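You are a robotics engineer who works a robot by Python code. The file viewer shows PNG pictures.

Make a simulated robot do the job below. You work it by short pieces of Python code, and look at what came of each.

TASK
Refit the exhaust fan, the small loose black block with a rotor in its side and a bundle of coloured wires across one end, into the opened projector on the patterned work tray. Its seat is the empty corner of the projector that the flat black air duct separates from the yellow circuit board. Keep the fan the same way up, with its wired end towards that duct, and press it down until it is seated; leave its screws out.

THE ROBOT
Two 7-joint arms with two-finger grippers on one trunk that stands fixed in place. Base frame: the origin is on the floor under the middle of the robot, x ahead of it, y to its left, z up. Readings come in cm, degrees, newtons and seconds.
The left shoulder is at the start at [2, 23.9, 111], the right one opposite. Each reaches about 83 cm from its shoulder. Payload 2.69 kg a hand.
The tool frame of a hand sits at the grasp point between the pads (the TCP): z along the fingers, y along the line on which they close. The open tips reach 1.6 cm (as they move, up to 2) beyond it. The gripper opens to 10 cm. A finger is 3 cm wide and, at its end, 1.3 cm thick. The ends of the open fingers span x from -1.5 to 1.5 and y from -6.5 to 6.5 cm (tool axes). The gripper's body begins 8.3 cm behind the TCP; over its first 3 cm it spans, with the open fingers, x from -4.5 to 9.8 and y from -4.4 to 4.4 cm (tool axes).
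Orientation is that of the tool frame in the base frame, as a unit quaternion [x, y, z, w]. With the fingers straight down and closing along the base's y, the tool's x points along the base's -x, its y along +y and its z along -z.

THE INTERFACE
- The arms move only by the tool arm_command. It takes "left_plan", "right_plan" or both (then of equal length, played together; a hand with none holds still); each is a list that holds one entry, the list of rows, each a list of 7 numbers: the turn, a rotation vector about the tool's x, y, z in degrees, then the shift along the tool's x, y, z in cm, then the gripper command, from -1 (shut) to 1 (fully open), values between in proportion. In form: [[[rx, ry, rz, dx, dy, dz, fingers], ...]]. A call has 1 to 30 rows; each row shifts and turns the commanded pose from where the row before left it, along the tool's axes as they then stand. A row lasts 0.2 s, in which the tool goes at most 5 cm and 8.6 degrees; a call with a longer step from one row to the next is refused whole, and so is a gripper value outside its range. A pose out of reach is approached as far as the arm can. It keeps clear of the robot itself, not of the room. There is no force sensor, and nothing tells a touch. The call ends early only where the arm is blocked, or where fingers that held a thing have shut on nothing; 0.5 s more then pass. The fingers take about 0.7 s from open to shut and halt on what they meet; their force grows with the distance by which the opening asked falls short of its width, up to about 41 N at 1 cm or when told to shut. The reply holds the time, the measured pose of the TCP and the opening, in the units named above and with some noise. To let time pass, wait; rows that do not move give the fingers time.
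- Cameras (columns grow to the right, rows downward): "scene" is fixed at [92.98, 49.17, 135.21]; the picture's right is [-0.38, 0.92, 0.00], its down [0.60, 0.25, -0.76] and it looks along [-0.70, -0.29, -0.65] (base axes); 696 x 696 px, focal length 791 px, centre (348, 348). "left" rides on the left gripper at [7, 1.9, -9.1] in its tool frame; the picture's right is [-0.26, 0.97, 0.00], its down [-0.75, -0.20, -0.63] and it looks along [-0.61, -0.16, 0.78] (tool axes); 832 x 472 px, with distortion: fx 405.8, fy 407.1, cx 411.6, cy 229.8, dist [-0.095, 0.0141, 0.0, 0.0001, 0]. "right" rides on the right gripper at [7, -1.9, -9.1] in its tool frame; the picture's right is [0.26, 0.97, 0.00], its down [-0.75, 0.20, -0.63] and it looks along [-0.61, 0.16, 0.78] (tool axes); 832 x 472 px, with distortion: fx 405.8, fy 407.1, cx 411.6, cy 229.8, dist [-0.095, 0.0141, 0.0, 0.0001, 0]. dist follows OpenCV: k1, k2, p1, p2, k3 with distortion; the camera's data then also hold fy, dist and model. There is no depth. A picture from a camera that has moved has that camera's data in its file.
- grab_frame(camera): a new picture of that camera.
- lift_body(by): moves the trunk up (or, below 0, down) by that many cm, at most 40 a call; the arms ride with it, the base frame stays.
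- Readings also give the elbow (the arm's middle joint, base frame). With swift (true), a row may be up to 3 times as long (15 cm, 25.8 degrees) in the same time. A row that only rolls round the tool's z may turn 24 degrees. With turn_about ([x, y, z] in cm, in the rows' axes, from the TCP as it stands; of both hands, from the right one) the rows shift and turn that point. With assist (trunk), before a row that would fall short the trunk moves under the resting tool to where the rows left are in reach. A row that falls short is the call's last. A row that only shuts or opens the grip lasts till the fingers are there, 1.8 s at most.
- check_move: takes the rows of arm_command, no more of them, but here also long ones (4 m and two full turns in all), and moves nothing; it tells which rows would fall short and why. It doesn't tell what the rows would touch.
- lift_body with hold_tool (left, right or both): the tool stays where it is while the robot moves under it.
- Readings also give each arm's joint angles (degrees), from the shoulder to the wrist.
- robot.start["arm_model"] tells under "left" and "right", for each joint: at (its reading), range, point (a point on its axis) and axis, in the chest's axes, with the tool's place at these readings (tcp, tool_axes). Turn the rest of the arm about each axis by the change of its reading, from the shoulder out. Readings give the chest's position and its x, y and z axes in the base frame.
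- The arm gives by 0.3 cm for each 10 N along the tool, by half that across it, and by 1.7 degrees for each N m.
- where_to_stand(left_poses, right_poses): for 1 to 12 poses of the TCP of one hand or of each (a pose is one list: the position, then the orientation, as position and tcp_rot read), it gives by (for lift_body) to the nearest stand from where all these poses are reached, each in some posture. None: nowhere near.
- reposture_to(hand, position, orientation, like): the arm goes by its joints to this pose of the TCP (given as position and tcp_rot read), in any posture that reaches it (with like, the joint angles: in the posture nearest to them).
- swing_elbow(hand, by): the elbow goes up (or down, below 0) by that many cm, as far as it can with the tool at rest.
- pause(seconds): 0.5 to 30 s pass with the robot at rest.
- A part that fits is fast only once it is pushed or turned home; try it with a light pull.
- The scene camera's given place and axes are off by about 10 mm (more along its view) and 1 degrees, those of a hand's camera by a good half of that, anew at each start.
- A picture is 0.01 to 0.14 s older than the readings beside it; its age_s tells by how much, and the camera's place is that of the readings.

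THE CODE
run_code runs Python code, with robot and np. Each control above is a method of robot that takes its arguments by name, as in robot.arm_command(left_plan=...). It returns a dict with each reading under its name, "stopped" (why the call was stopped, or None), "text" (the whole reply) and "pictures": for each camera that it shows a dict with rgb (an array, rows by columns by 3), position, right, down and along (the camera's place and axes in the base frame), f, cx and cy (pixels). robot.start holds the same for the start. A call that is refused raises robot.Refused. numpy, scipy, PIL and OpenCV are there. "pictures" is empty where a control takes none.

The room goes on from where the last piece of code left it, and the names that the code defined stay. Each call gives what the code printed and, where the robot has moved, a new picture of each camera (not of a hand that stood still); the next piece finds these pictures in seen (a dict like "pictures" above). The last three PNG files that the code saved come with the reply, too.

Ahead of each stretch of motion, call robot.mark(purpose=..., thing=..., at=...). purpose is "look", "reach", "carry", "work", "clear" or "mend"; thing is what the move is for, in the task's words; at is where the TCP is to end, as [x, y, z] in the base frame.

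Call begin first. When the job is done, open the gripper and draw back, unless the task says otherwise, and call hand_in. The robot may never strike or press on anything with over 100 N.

Request:
begin()

```text
The code runs in /workdir/runs/start0.
time: 0.0
left_position: [34.24, 41.56, 98.24]
left_tcp_rot: [-0.001, 1.0, -0.002, 0.0]
left_opening: 10.0
left_joint angles: [163.9, 12.0, -27.6, 120.5, -3.5, -39.1, -27.1]
left_elbow: [13.3, 31.76, 140.35]
right_position: [36.26, 4.7, 102.39]
right_tcp_rot: [-0.001, 1.0, -0.002, 0.0]
right_opening: 10.02
right_joint angles: [120.5, 6.7, 80.3, 99.1, 118.4, 80.5, -92.5]
right_elbow: [30.24, -24.84, 127.27]
trunk travel left (down, up): [-33.7, 35.3]
chest position: [1.79, 0.01, 110.99]
chest axes: [[0.9999, -0.0001, -0.0172], [0.0001, 1.0, -0.0001], [0.0172, 0.0001, 0.9999]]
at 0 s; pictures: scene, right, left
```

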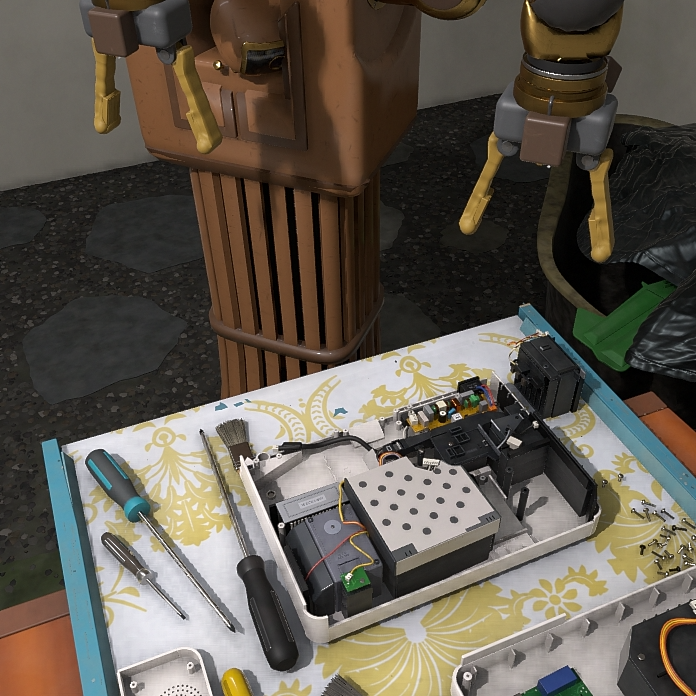

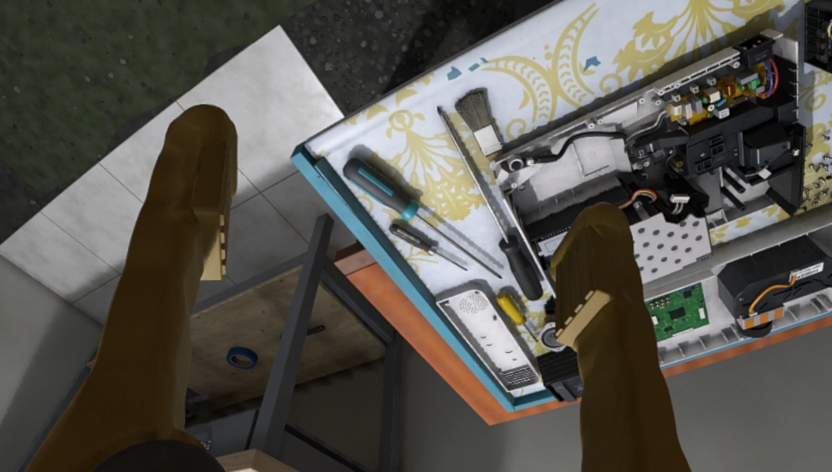

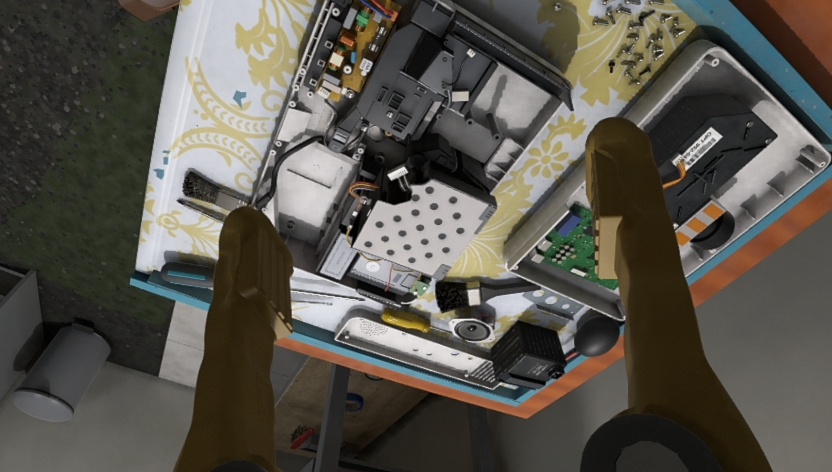

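```python
from PIL import Image
import cv2, os
print(os.getcwd())
S=robot.start
print(S.keys())
for k,v in S['pictures'].items():
    print(k,{a:b for a,b in v.items() if a!='rgb'})
    Image.fromarray(v['rgb']).save(f'start_{k}.png')
def crop(p,box,s,name):
    im=Image.fromarray(p['rgb'] if isinstance(p,dict) else p).crop(box)
    im=im.resize((int(im.width*s),int(im.height*s)),Image.BICUBIC); im.save(name)
crop(S['pictures']['scene'],(420,300,640,570),4.5,'a.png')
crop(S['pictures']['left'],(260,0,600,300),3.5,'b.png')
crop(S['pictures']['right'],(590,0,832,270),4,'c.png')
print(S['arm_model'])
```

```text
/workdir/runs/start0
dict_keys(['stopped', 'text', 'time', 'left_position', 'left_tcp_rot', 'left_opening', 'left_joint angles', 'left_elbow', 'right_position', 'right_tcp_rot', 'right_opening', 'right_joint angles', 'right_elbow', 'trunk travel left (down, up)', 'chest position', 'chest axes', 'pictures', 'arm_model'])
scene {'position': array([ 92.98,  49.17, 135.21]), 'right': array([-0.3847,  0.923 ,  0.    ]), 'down': array([ 0.6018,  0.2508, -0.7583]), 'along': array([-0.6999, -0.2917, -0.6519]), 'f': 790.9, 'cx': 348.0, 'cy': 348.0, 'age_s': 0.042}
right {'position': array([ 29.18,   2.96, 111.65]), 'right': array([-0.2586,  0.966 , -0.0015]), 'down': array([0.7509, 0.202 , 0.6288]), 'along': array([ 0.6077,  0.1616, -0.7776]), 'f': 405.8, 'cx': 411.6, 'cy': 229.8, 'fy': 407.1, 'dist': array([-0.095 ,  0.0141,  0.    ,  0.0001,  0.    ]), 'model': 'radial', 'age_s': 0.022}
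left {'position': array([ 27.13,  43.52, 107.44]), 'right': array([ 0.2593,  0.9658, -0.0033]), 'down': array([ 0.7516, -0.1996,  0.6287]), 'along': array([ 0.6066, -0.1655, -0.7775]), 'f': 405.8, 'cx': 411.6, 'cy': 229.8, 'fy': 407.1, 'dist': array([-0.095 ,  0.0141,  0.    ,  0.0001,  0.    ]), 'model': 'radial', 'age_s': 0.028}
{'left': {'at': [163.93, 11.99, -27.55, 120.46, -3.46, -39.07, -27.09], 'range': [[-66.0, 170.0], [-23.0, 147.0], [-147.0, 147.0], [2.0, 144.0], [-164.0, 164.0], [-115.0, 115.0], [-172.0, 172.0]], 'point': [[0.08, 16.97, 0.05], [0.08, 23.87, 0.05], [2.55, 25.88, 9.18], [10.75, 31.91, 29.54], [18.24, 35.83, 24.25], [30.12, 41.59, 8.92], [30.31, 41.57, 3.42]], 'axis': [[0.0, -1.0, -0.0001], [-0.9655, 0.0, 0.2602], [-0.2545, -0.2077, -0.9445], [-0.4945, 0.8673, -0.0574], [-0.5874, -0.2848, 0.7576], [0.455, -0.8903, 0.0181], [-0.0342, 0.0029, 0.9994]], 'slides': [False, False, False, False, False, False, False], 'tcp': [30.82, 41.53, -11.57], 'tool_axes': [[-0.9994, 0.0, -0.0342], [0.0001, 1.0, -0.0029], [0.0342, -0.0029, -0.9994]]}, 'right': {'at': [120.52, 6.66, 80.3, 99.1, 118.45, 80.5, -92.53], 'range': [[-66.0, 170.0], [-23.0, 147.0], [-147.0, 147.0], [2.0, 144.0], [-164.0, 164.0], [-115.0, 115.0], [-172.0, 172.0]], 'point': [[0.08, -16.99, 0.04], [0.08, -23.89, 0.04], [8.28, -25.01, 5.06], [27.93, -24.73, 16.53], [30.96, -15.23, 16.44], [31.96, 4.7, 13.1], [32.15, 4.7, 7.61]], 'axis': [[0.0, -1.0, -0.0001], [0.5226, 0.0001, -0.8526], [0.8468, -0.116, 0.5191], [-0.4985, 0.1672, 0.8506], [0.0493, 0.9851, -0.1648], [-0.9984, 0.0443, -0.0338], [0.0338, -0.0013, -0.9994]], 'slides': [False, False, False, False, False, False, False], 'tcp': [32.65, 4.68, -7.39], 'tool_axes': [[-0.9994, 0.0001, -0.0338], [0.0001, 1.0, -0.0013], [0.0338, -0.0013, -0.9994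]]}}
at 0 s; pictures: a.png, b.png, c.png
```

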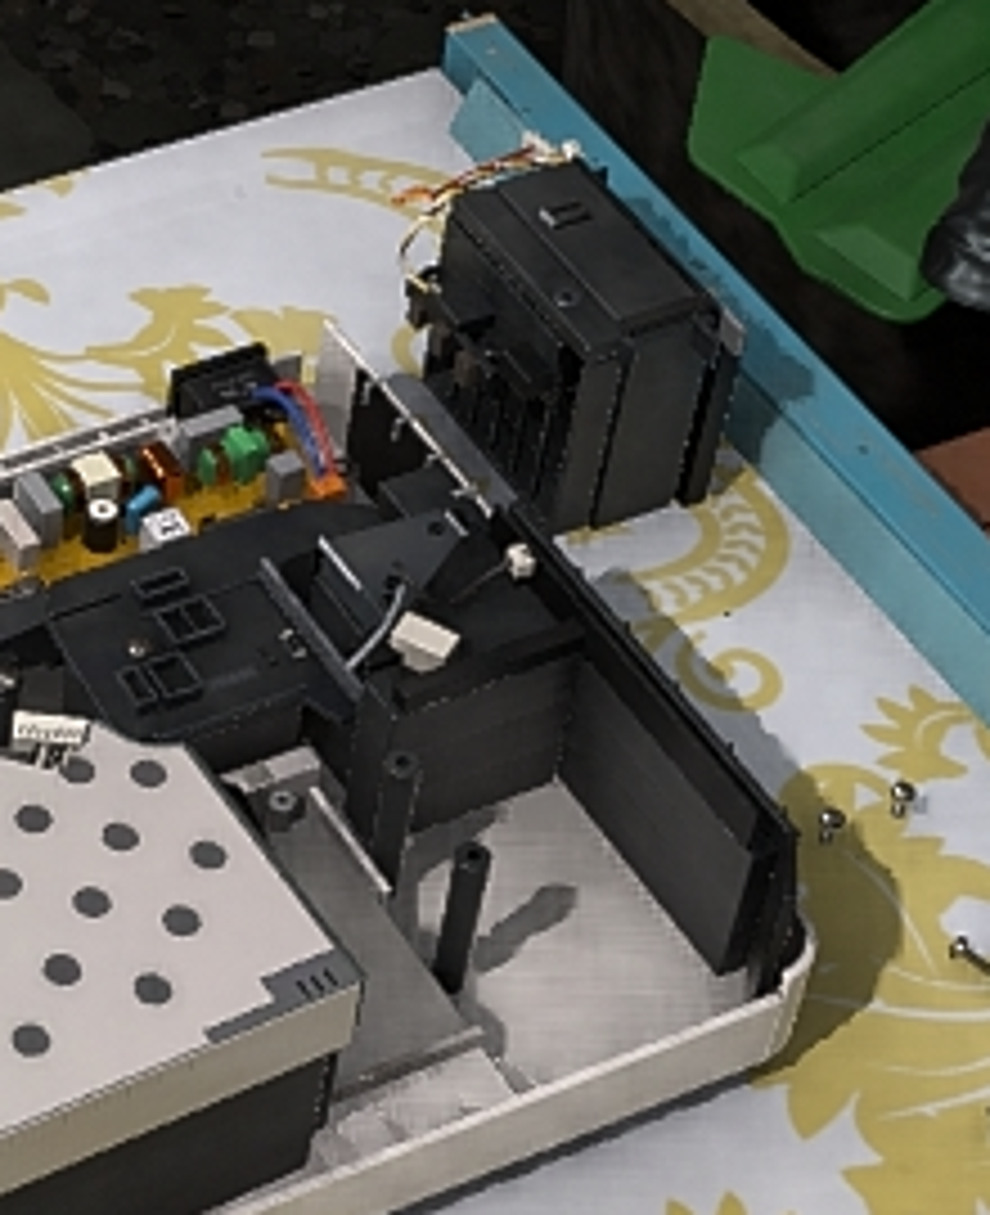

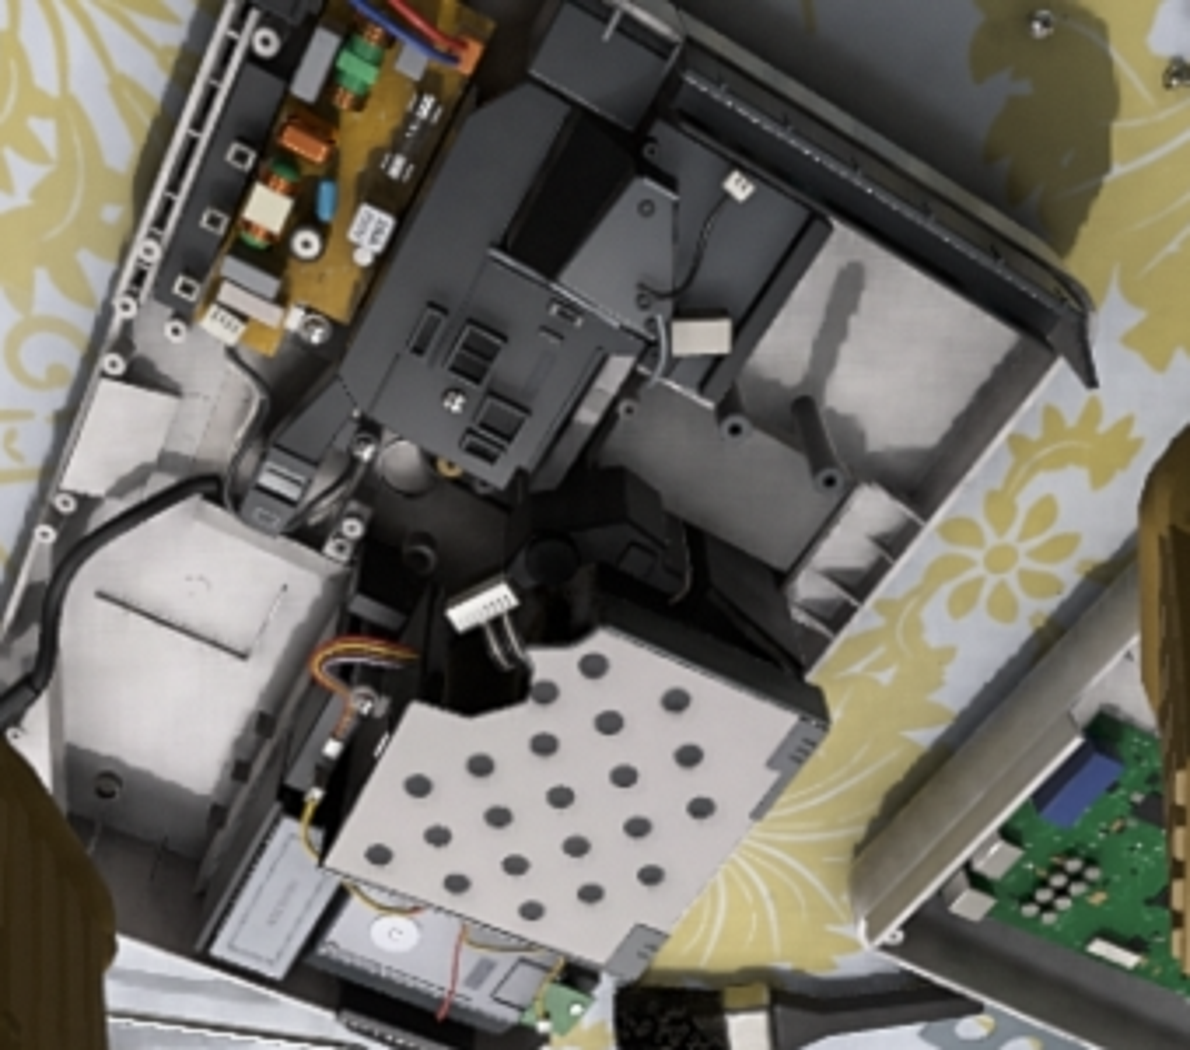

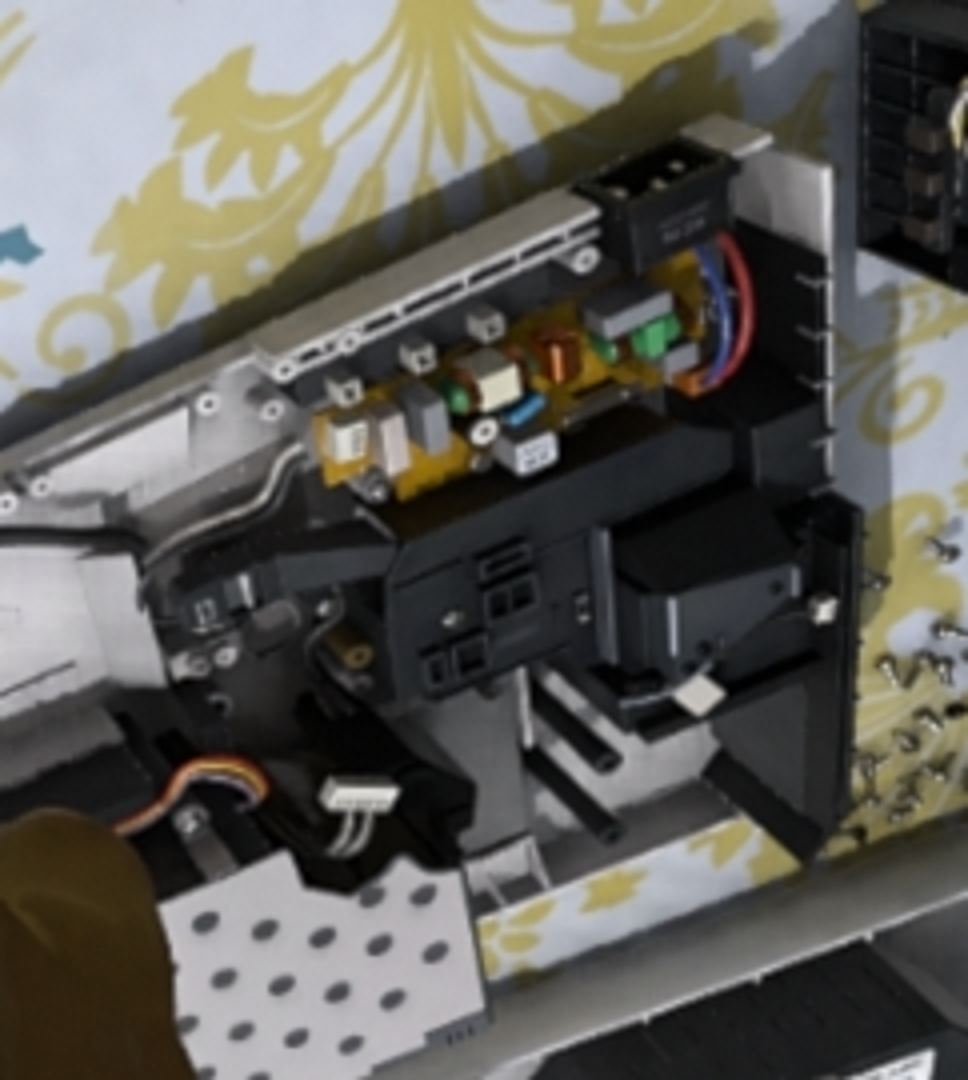

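```python
from scipy.spatial.transform import Rotation as Rot
from scipy.optimize import least_squares
np.set_printoptions(precision=2,suppress=True)
def Kd(p):
    K=np.array([[p['f'],0,p['cx']],[0,p.get('fy',p['f']),p['cy']],[0,0,1.]])
    return K,np.array(p.get('dist',np.zeros(5)),float)
def Rc(p): return np.array([p['right'],p['down'],p['along']],float).T
def ray(p,uv):
    K,d=Kd(p)
    n=cv2.undistortPointsIter(np.array([[uv]],float),K,d,None,None,(3,50,1e-9))[0,0]
    v=Rc(p)@np.array([n[0],n[1],1]); return np.array(p['position'],float),v/np.linalg.norm(v)
def proj(p,X):
    X=np.atleast_2d(np.array(X,float)); K,d=Kd(p)
    c=(X-p['position'])@Rc(p)
    x=c[:,0]/c[:,2];y=c[:,1]/c[:,2];r=x*x+y*y
    k=1+d[0]*r+d[1]*r*r
    xd=x*k+2*d[2]*x*y+d[3]*(r+2*x*x); yd=y*k+d[2]*(r+2*y*y)+2*d[3]*x*y
    return np.c_[K[0,0]*xd+K[0,2],K[1,1]*yd+K[1,2]]
def tri(obs):
    A=np.zeros((3,3));b=np.zeros(3)
    for p,uv in obs:
        o,v=ray(p,uv);M=np.eye(3)-np.outer(v,v);A+=M;b+=M@o
    X=np.linalg.solve(A,b)
    return X,[ (proj(p,X)[0]-uv).round(1) for p,uv in obs]
def onz(p,uv,z):
    o,v=ray(p,uv);return o+v*(z-o[2])/v[2]
P0=S['pictures'];sc,L0,R0=P0['scene'],P0['left'],P0['right']
a=lambda x,y:(420+x/4.5-.5,300+y/4.5-.5)
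b=lambda x,y:(260+x/3.5-.5,y/3.5-.5)
c=lambda x,y:(590+x/4-.5,y/4-.5)
feat={'post1':(a(401,763),b(735,428),c(606,764)),
'post2':(a(474,853),b(829,480),c(615,833)),
'conn_small':(a(519,559),b(738,185),c(823,609)),
'conn_big':(a(425,640),b(701,335),c(701,694)),
'screw':(a(137,649),b(455,400),c(451,618)),
'cap':(a(103,511),b(306,243),c(484,431)),
'hole':(a(436,527),b(646,207),c(777,586)),
}
for k,(u,v,w) in feat.items():
    print(k,*tri([(sc,u),(L0,v),(R0,w)]), tri([(L0,v),(R0,w)])[0])
crop(sc,(495,320,600,430),9,'a.png')
crop(sc,(470,420,620,570),7,'b.png')
im=np.clip((sc['rgb']/255.)**0.55*255,0,255).astype(np.uint8)
crop(im,(495,320,600,430),9,'c.png')
```

```text
post1 [41.5  44.09 76.84] [array([-2.4,  4.7]), array([-3.5,  1.5]), array([ 7. , -0.6])] [42.05 44.43 75.83]
post2 [43.32 46.05 76.9 ] [array([-2.7,  4.4]), array([-2.9,  1.3]), array([ 6.5, -0.5])] [43.89 46.4  75.94]
conn_small [35.7  45.15 77.97] [array([-2.4,  4.1]), array([-3.1, -0.3]), array([6.6, 0.4])] [36.04 45.41 77.13]
conn_big [38.69 43.82 77.84] [array([-2.1,  3.8]), array([-2.9,  0.7]), array([ 5.9, -0.2])] [39.07 44.06 77.07]
screw [39.53 37.77 75.63] [array([-2.2,  5.2]), array([-5. ,  0.1]), array([7.2, 0.2])] [40.06 37.99 74.56]
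cap [35.16 35.59 75.09] [array([-2.6,  4.8]), array([-4.9, -1.4]), array([6.9, 0.9])] [35.54 35.69 74.12]
hole [35.59 43.25 78.09] [array([-2.4,  4.3]), array([-3.6, -0.9]), array([6.6, 0.8])] [35.93 43.48 77.24]
at 0 s; pictures: a.png, b.png, c.png
```

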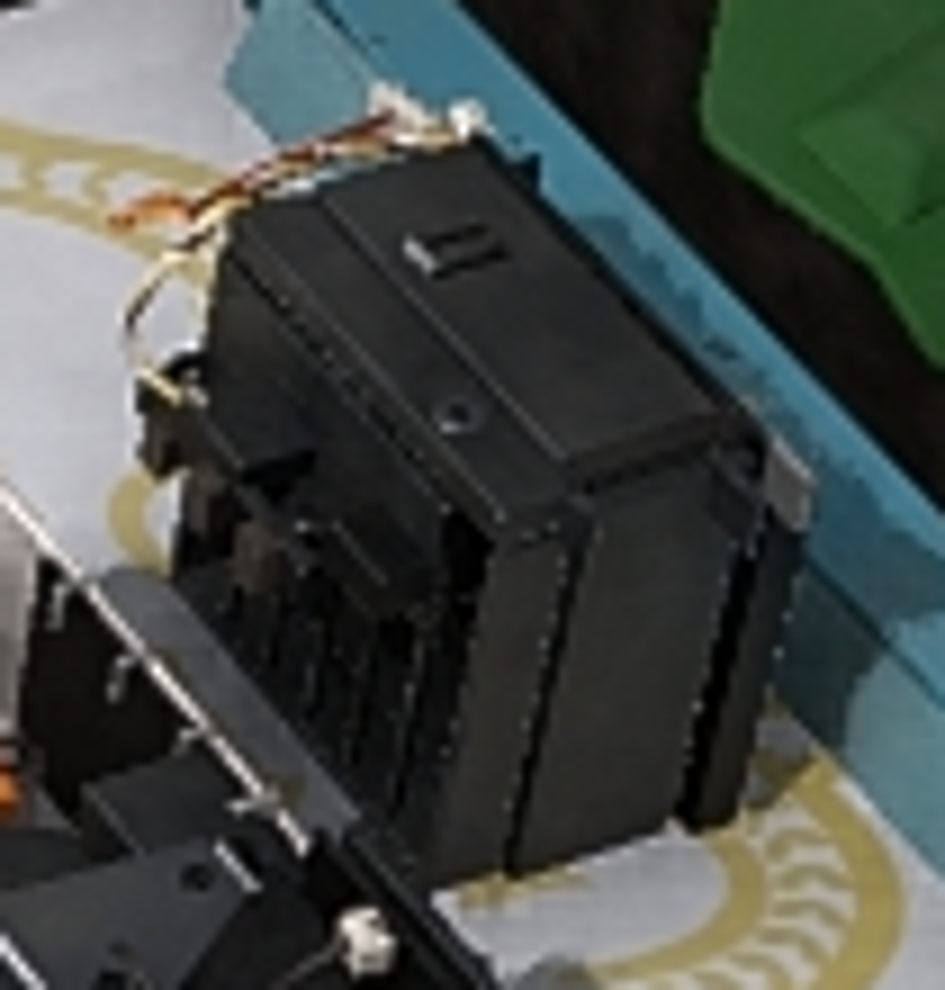

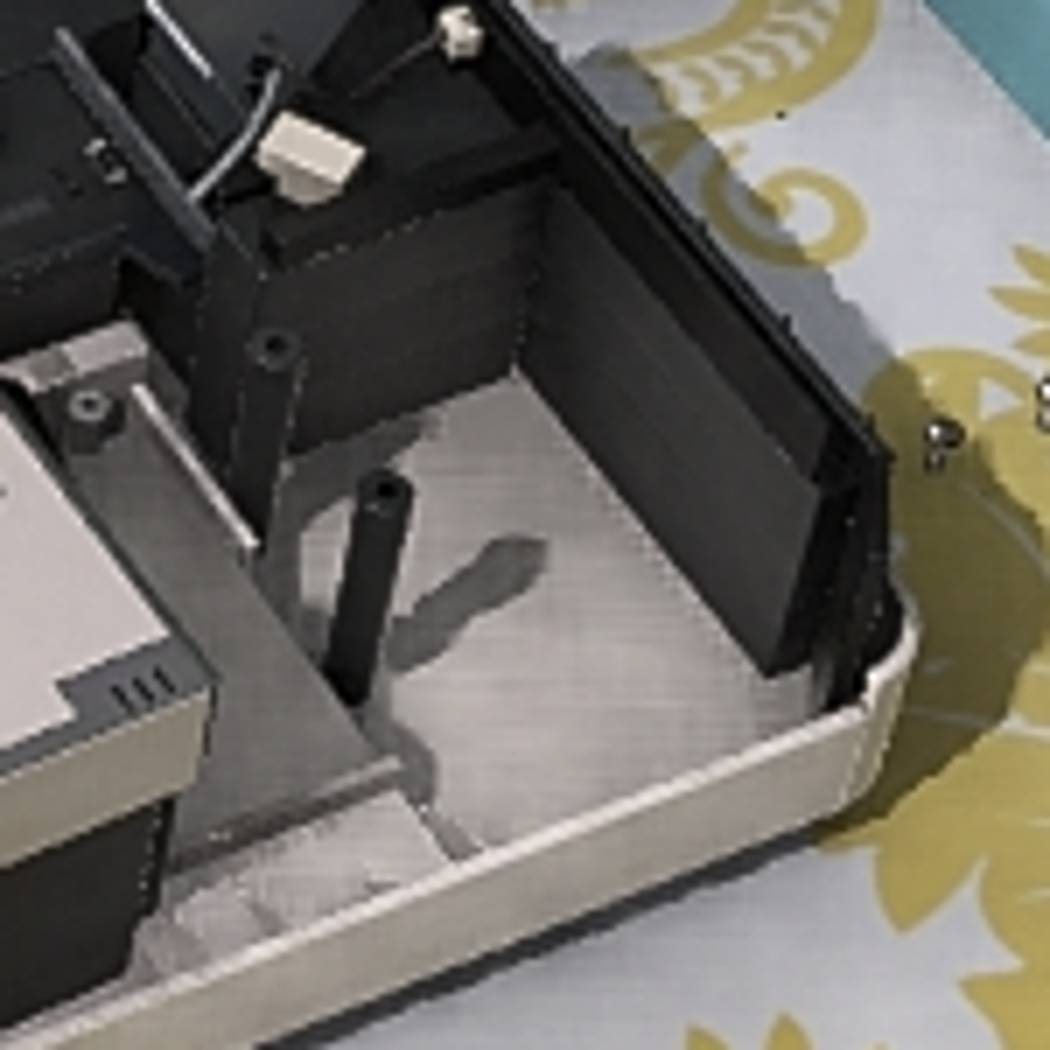

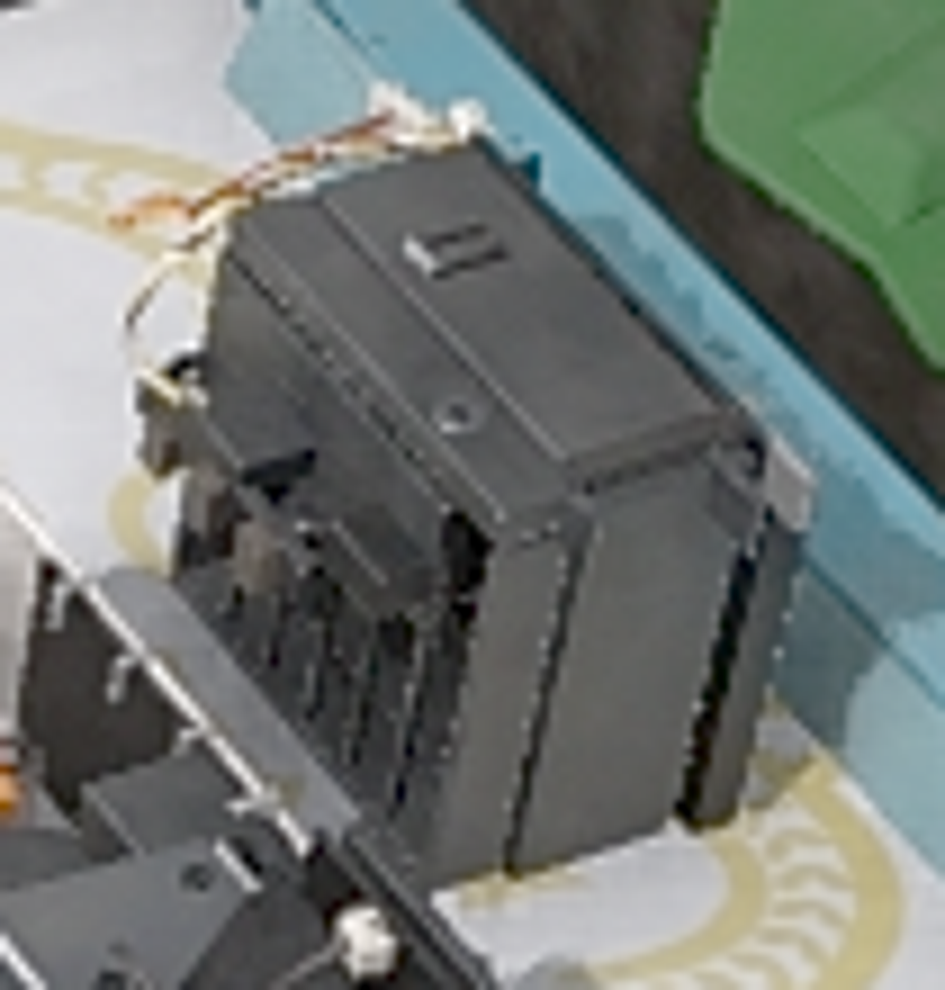

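```python
def ortho(p,z,xr,yr,s=20,gam=1.0):
    # picture: up = +x, left = +y
    xs=np.arange(xr[1],xr[0],-1/s);ys=np.arange(yr[1],yr[0],-1/s)
    Y,X=np.meshgrid(ys,xs)
    pts=np.c_[X.ravel(),Y.ravel(),np.full(X.size,z)]
    uv=proj(p,pts).astype(np.float32)
    cc=(pts-p['position'])@Rc(p)
    uv[(cc[:,2]<=0)|((cc[:,0]**2+cc[:,1]**2)/cc[:,2]**2>2.5)]=-10
    im=cv2.remap(p['rgb'],uv[:,0].reshape(X.shape),uv[:,1].reshape(X.shape),cv2.INTER_CUBIC)
    return np.clip((im/255.)**gam*255,0,255).astype(np.uint8)
print(tri([(sc,(341,411)),(L0,(240,98)),(R0,(592,62))]))
print(tri([(sc,(221,407)),(L0,(159,173)),(R0,(454,73))]))
print(tri([(sc,a(829,828)),(L0,b(1043,22)),(R0,c(873,580))]))
ims=[ortho(p,72,(20,65),(15,65),12) for p in (sc,L0,R0)]
Image.fromarray(np.hstack(ims)).save('a.png')
f9=lambda x,y:(495+x/9-.5,320+y/9-.5)
for z in (71.5,72,72.5):
    print(z,[onz(sc,f9(*q),z) for q in [(430,893),(512,872),(676,828),(700,833),(732,822),(172,580)]])
for z in (78,79,80):
    print(z,[onz(sc,f9(*q),z) for q in [(500,530),(575,500),(765,430),(480,140),(235,212)]])
```

```text
(array([35.63, 23.92, 71.16]), [array([-4. ,  5.5]), array([-7. , -3.2]), array([7.5, 2.2])])
(array([40.41, 11.07, 71.33]), [array([-4.9,  5. ]), array([-7.6, -2. ]), array([8.2, 1.6])])
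(array([35.53, 52.97, 72.26]), [array([-3. ,  3.8]), array([-1.9,  0.3]), array([ 6.1, -0.2])])
71.5 [array([27.42, 45.4 , 71.5 ]), array([26.67, 46.27, 71.5 ]), array([25.11, 48.01, 71.5 ]), array([25.08, 48.31, 71.5 ]), array([24.73, 48.64, 71.5 ]), array([23.07, 41.09, 71.5 ])]
72 [array([27.94, 45.43, 72.  ]), array([27.19, 46.29, 72.  ]), array([25.64, 48.02, 72.  ]), array([25.61, 48.31, 72.  ]), array([25.26, 48.65, 72.  ]), array([23.62, 41.16, 72.  ])]
72.5 [array([28.45, 45.46, 72.5 ]), array([27.71, 46.32, 72.5 ]), array([26.17, 48.03, 72.5 ]), array([26.14, 48.32, 72.5 ]), array([25.8 , 48.65, 72.5 ]), array([24.17, 41.22, 72.5 ])]
78 [array([27.87, 45.28, 78.  ]), array([27.01, 46.  , 78.  ]), array([24.89, 47.85, 78.  ]), array([20.79, 43.57, 78.  ]), array([23.35, 41.05, 78.  ])]
79 [array([29.01, 45.35, 79.  ]), array([28.16, 46.05, 79.  ]), array([26.08, 47.88, 79.  ]), array([22.05, 43.67, 79.  ]), array([24.57, 41.19, 79.  ])]
80 [array([30.15, 45.42, 80.  ]), array([29.31, 46.11, 80.  ]), array([27.27, 47.9 , 80.  ]), array([23.31, 43.77, 80.  ]), array([25.79, 41.34, 80.  ])]
at 0 s; pictures: a.png
```

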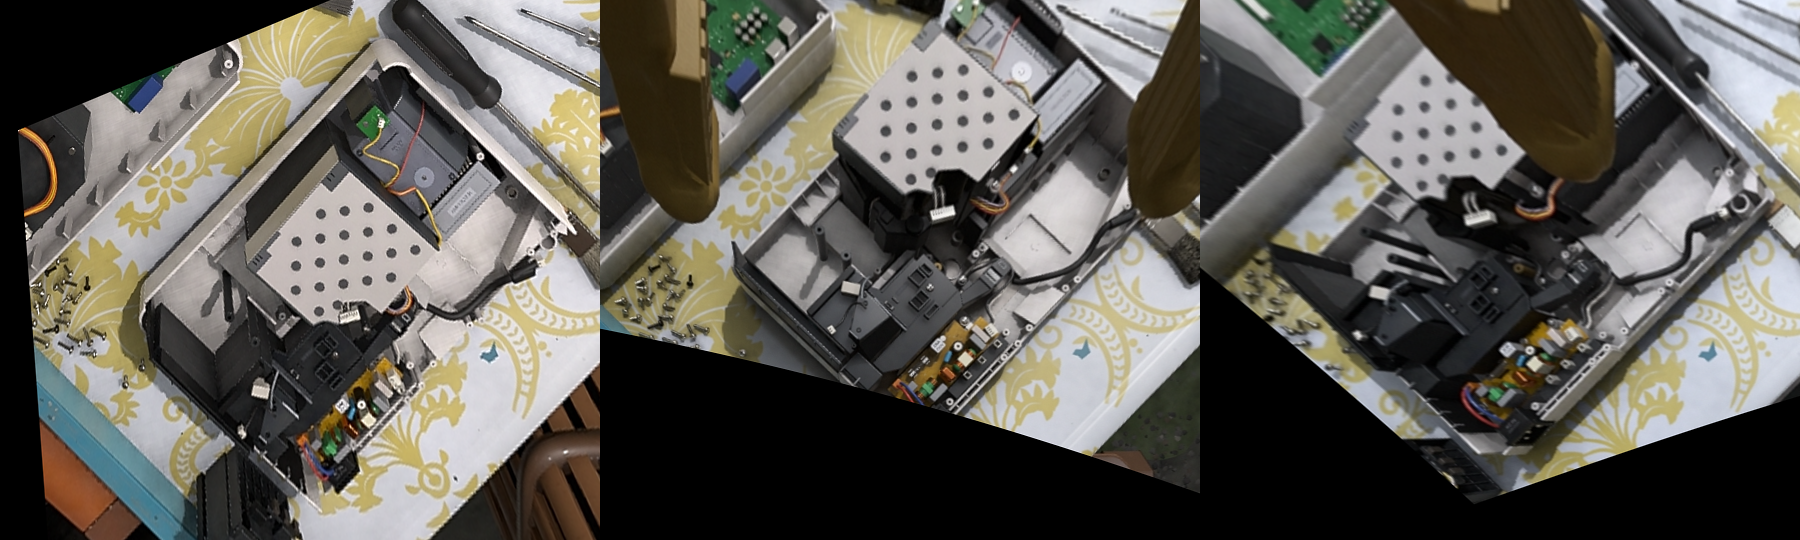

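```python
def Rdown(yaw): return Rot.from_euler('z',yaw,degrees=True)*Rot.from_quat([0,1,0,0])
last=S
def pose(r=None):
    r=r or last
    return np.array(r['left_position'],float),Rot.from_quat(r['left_tcp_rot'])
def rows_from(p0,R0_,poses):
    rows=[];p,R=p0,R0_
    for q,Q,g in poses:
        rows.append([*map(float,(R.inv()*Q).as_rotvec(degrees=True)),*map(float,R.inv().apply(np.array(q)-p)),float(g)])
        p,R=np.array(q,float),Q
    return rows
def line(p0,Ra,p1,Rb,g0,g1,n,ease=True):
    out=[];rv=(Ra.inv()*Rb).as_rotvec()
    for i in range(1,n+1):
        t=i/n
        s=(0.5*t+0.5*(3*t*t-2*t**3)) if ease else t
        out.append((p0+(np.array(p1,float)-p0)*s,Ra*Rot.from_rotvec(rv*s),g0+(g1-g0)*t))
    return out
p,R=pose()
poses=[([25,44.5,90],Rdown(45),1),([25,44.5,77],Rdown(45),1),([25,44.5,88],Rdown(45),1),([41,48.5,88],Rdown(47),1),([41,48.5,78],Rdown(47),1)]
print(robot.check_move(left_plan=[rows_from(p,R,poses)])['text'])
print(robot.where_to_stand(left_poses=[[*q,*map(float,Q.as_quat())] for q,Q,g in poses])['text'])
```

```text
every row is in reach
by: 0.0
at 0 s; pictures: scene
```

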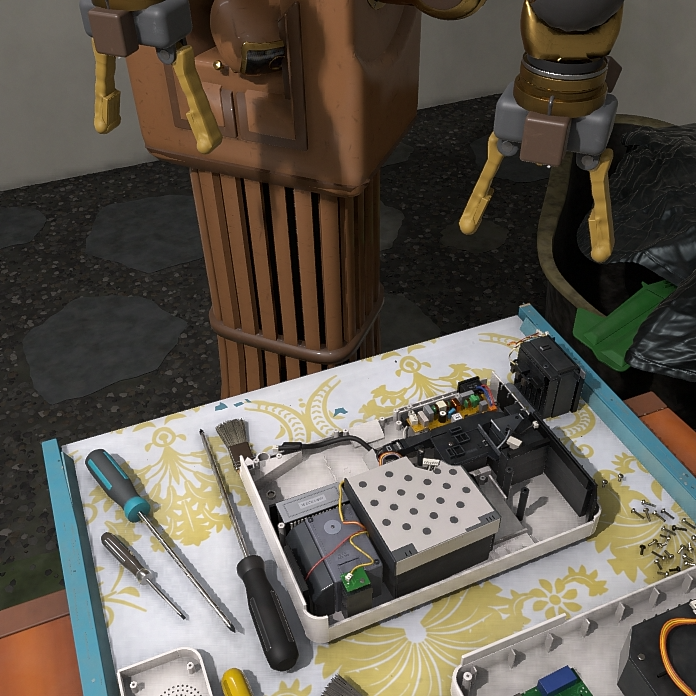

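```python
views={}
def grab(cam,n=4):
    rs=[robot.grab_frame(camera=cam) for _ in range(n)]
    ps=[r['pictures'][cam] for r in rs]
    p=dict(ps[-1]); p['rgb']=np.mean([q['rgb'].astype(float) for q in ps],0).round().astype(np.uint8)
    for k in ('position','right','down','along'): p[k]=np.mean([q[k] for q in ps],0)
    if 'left_position' in rs[0]:
        p['tcp']=np.mean([r['left_position'] for r in rs],0); p['R']=Rot.from_quat([r['left_tcp_rot'] for r in rs]).mean()
    return p
views['S0']=grab('scene');views['L0']=grab('left');views['R0']=grab('right')
print(views['L0'].keys())
def go(poses,**kw):
    global last
    p,R=pose()
    last=robot.arm_command(left_plan=[rows_from(p,R,poses)],**kw)
    p,R=pose()
    print('stopped',last['stopped'],'t',last['time'],'p',p,'ypr',(R*Rot.from_quat([0,1,0,0]).inv()).as_euler('ZYX',degrees=True),'open',last['left_opening'],last['left_joint angles'])
    return last
robot.mark(purpose='reach',thing='exhaust fan',at=[25,44.5,85])
p,R=pose()
go(line(p,R,[29.2,43.2,91.5],Rdown(25),1,0.8,6))
views['L1']=grab('left',3)
p,R=pose()
go(line(p,R,[25,44.5,85],Rdown(45),0.8,0.55,6))
views['L2']=grab('left',3);views['S2']=grab('scene',3)
Image.fromarray(views['L1']['rgb']).save('a.png')
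```

```text
dict_keys(['position', 'right', 'down', 'along', 'f', 'cx', 'cy', 'fy', 'dist', 'model', 'age_s', 'rgb'])
stopped None t 2.5 p [29.05 43.24 91.57] ypr [24.96  0.05 -0.22] open 9.0 [158.2, 15.1, -35.0, 129.8, 4.1, -23.3, -16.5]
stopped None t 4.3 p [24.98 44.43 84.94] ypr [44.77 -0.32 -0.13] open 7.8 [150.8, 24.5, -38.0, 133.9, 10.7, -7.9, -9.9]
at 4 s; pictures: scene, left, a.png
```

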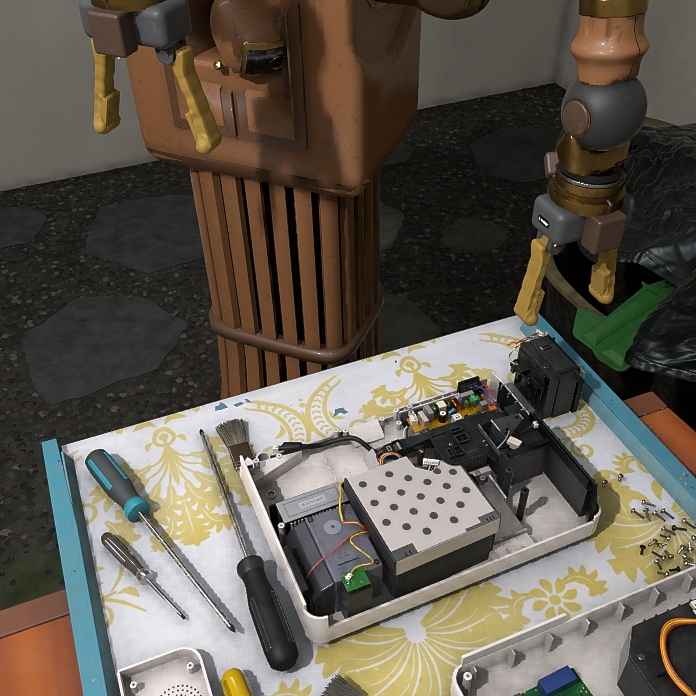

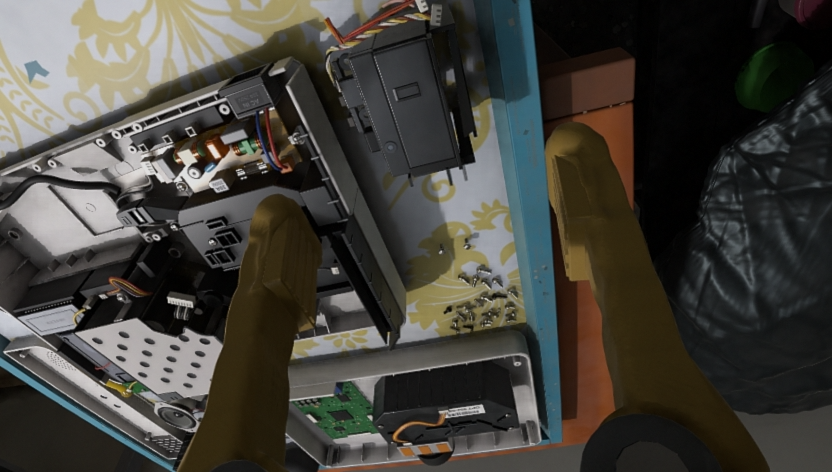

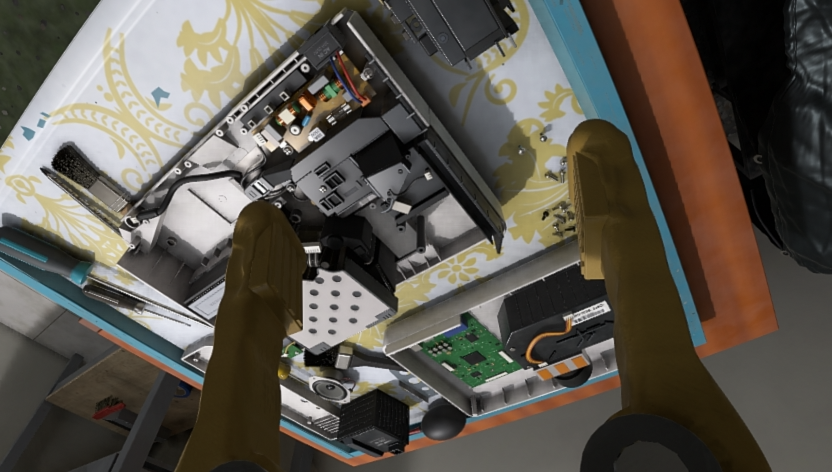

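```python
def gam(p,g=0.6): return np.clip((p['rgb']/255.)**g*255,0,255).astype(np.uint8)
crop(gam(views['L2']),(300,0,510,210),5,'a.png')
crop(gam(views['L1']),(340,0,560,290),4,'b.png')
crop(gam(views['S0']),(495,320,600,430),9,'c.png')
r=robot.grab_frame(camera='left');print(r.keys(), r['text'])
for k in ('L0','L1','L2'): print({a_:b_ for a_,b_ in views[k].items() if a_ in('position','right','down','along')})
```

```text
dict_keys(['stopped', 'text', 'taken', 'pictures']) taken
{'position': array([ 27.13,  43.52, 107.44]), 'right': array([ 0.26,  0.97, -0.  ]), 'down': array([ 0.75, -0.2 ,  0.63]), 'along': array([ 0.61, -0.17, -0.78])}
{'position': array([ 21.8 ,  42.  , 100.74]), 'right': array([-0.17,  0.99, -0.  ]), 'down': array([0.77, 0.14, 0.63]), 'along': array([ 0.62,  0.11, -0.78])}
{'position': array([18.55, 40.99, 93.94]), 'right': array([-0.5 ,  0.87,  0.  ]), 'down': array([0.67, 0.38, 0.63]), 'along': array([ 0.55,  0.32, -0.77])}
at 4 s; pictures: a.png, b.png, c.png
```

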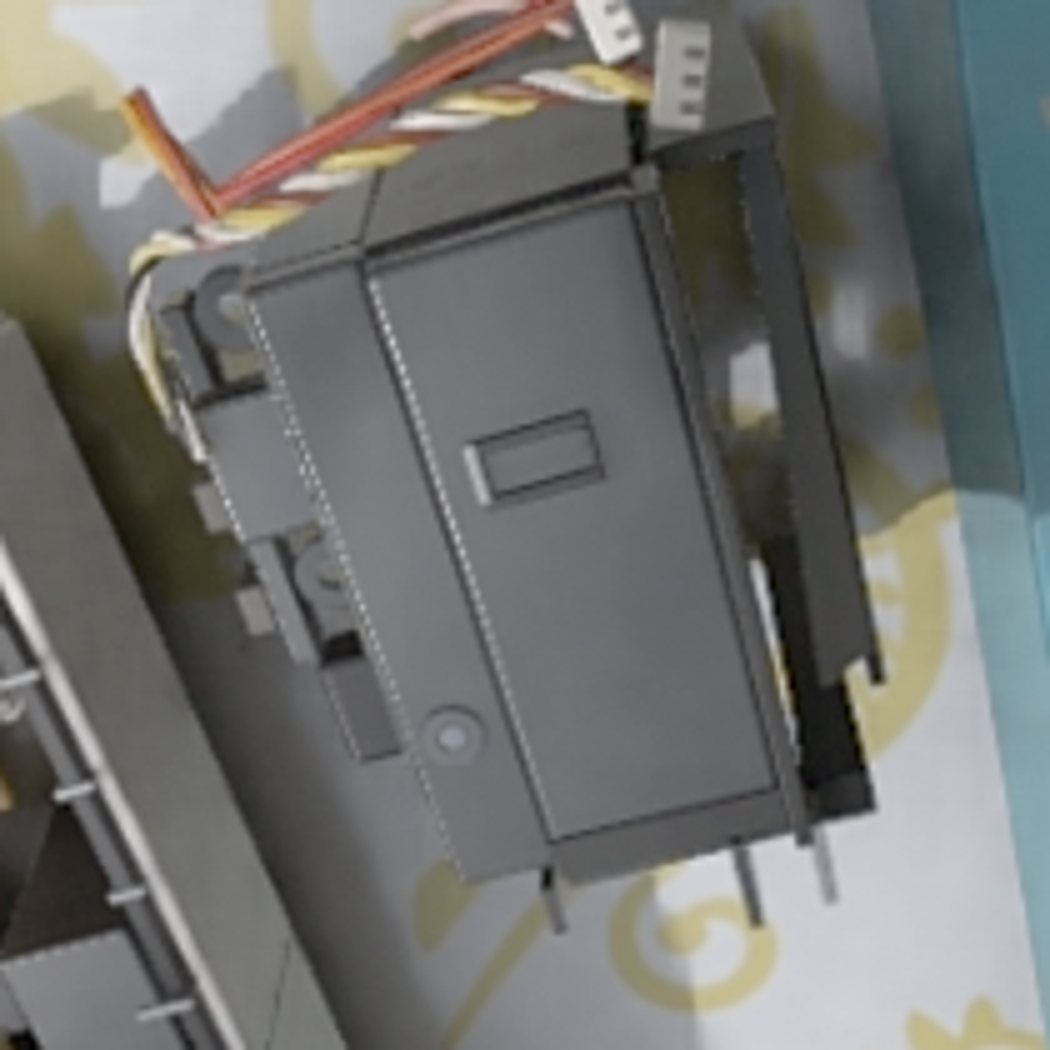

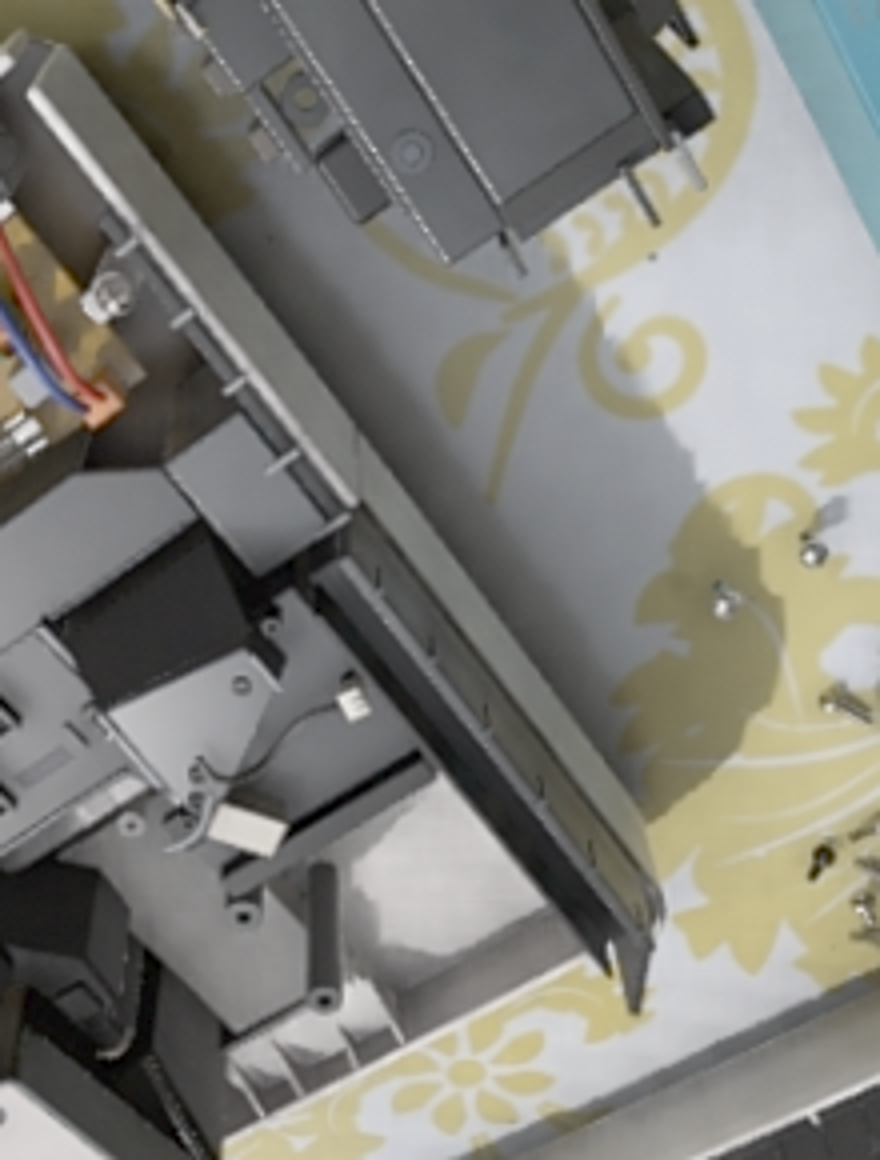

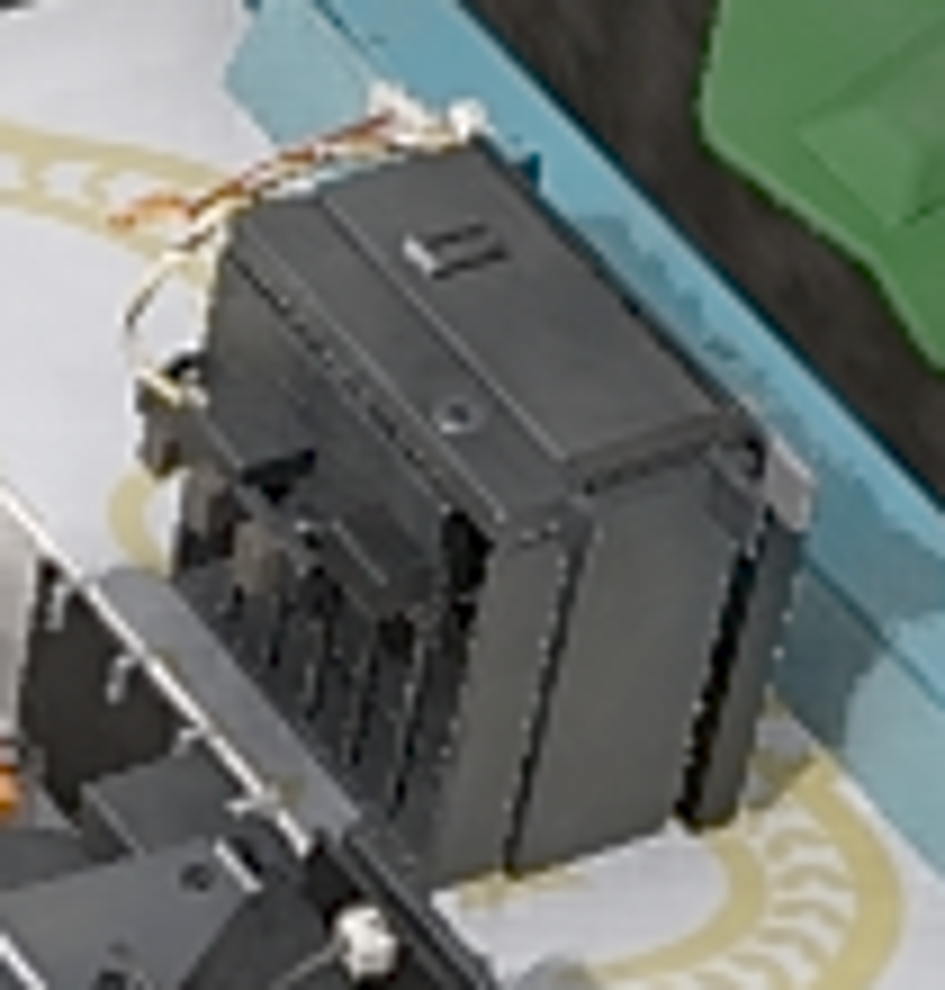

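```python
from scipy import ndimage as ndi
XR,YR,SS=(12,72),(0,68),16
ZT=71.2
def yel(im):
    f=im.astype(np.float32)+3
    return (f[...,0]+f[...,1]-2*f[...,2])/(f.sum(-1))
def traymask(im):
    f=im.astype(np.float32)+3
    y=yel(im);rg=(f[...,0]-f[...,1])/f.sum(-1)
    return (f.mean(-1)>45)&(np.abs(rg)<0.05)&(y>-0.12)&(y<0.55)
orth={k:ortho(views[k],ZT,XR,YR,SS) for k in ('S0','L0','L1','L2','R0')}
Image.fromarray(np.vstack([np.hstack([orth['S0'],orth['L0']]),np.hstack([orth['L1'],orth['L2']])])).save('a.png')
```

```text
at 4 s; pictures: none, as the robot has not moved
```

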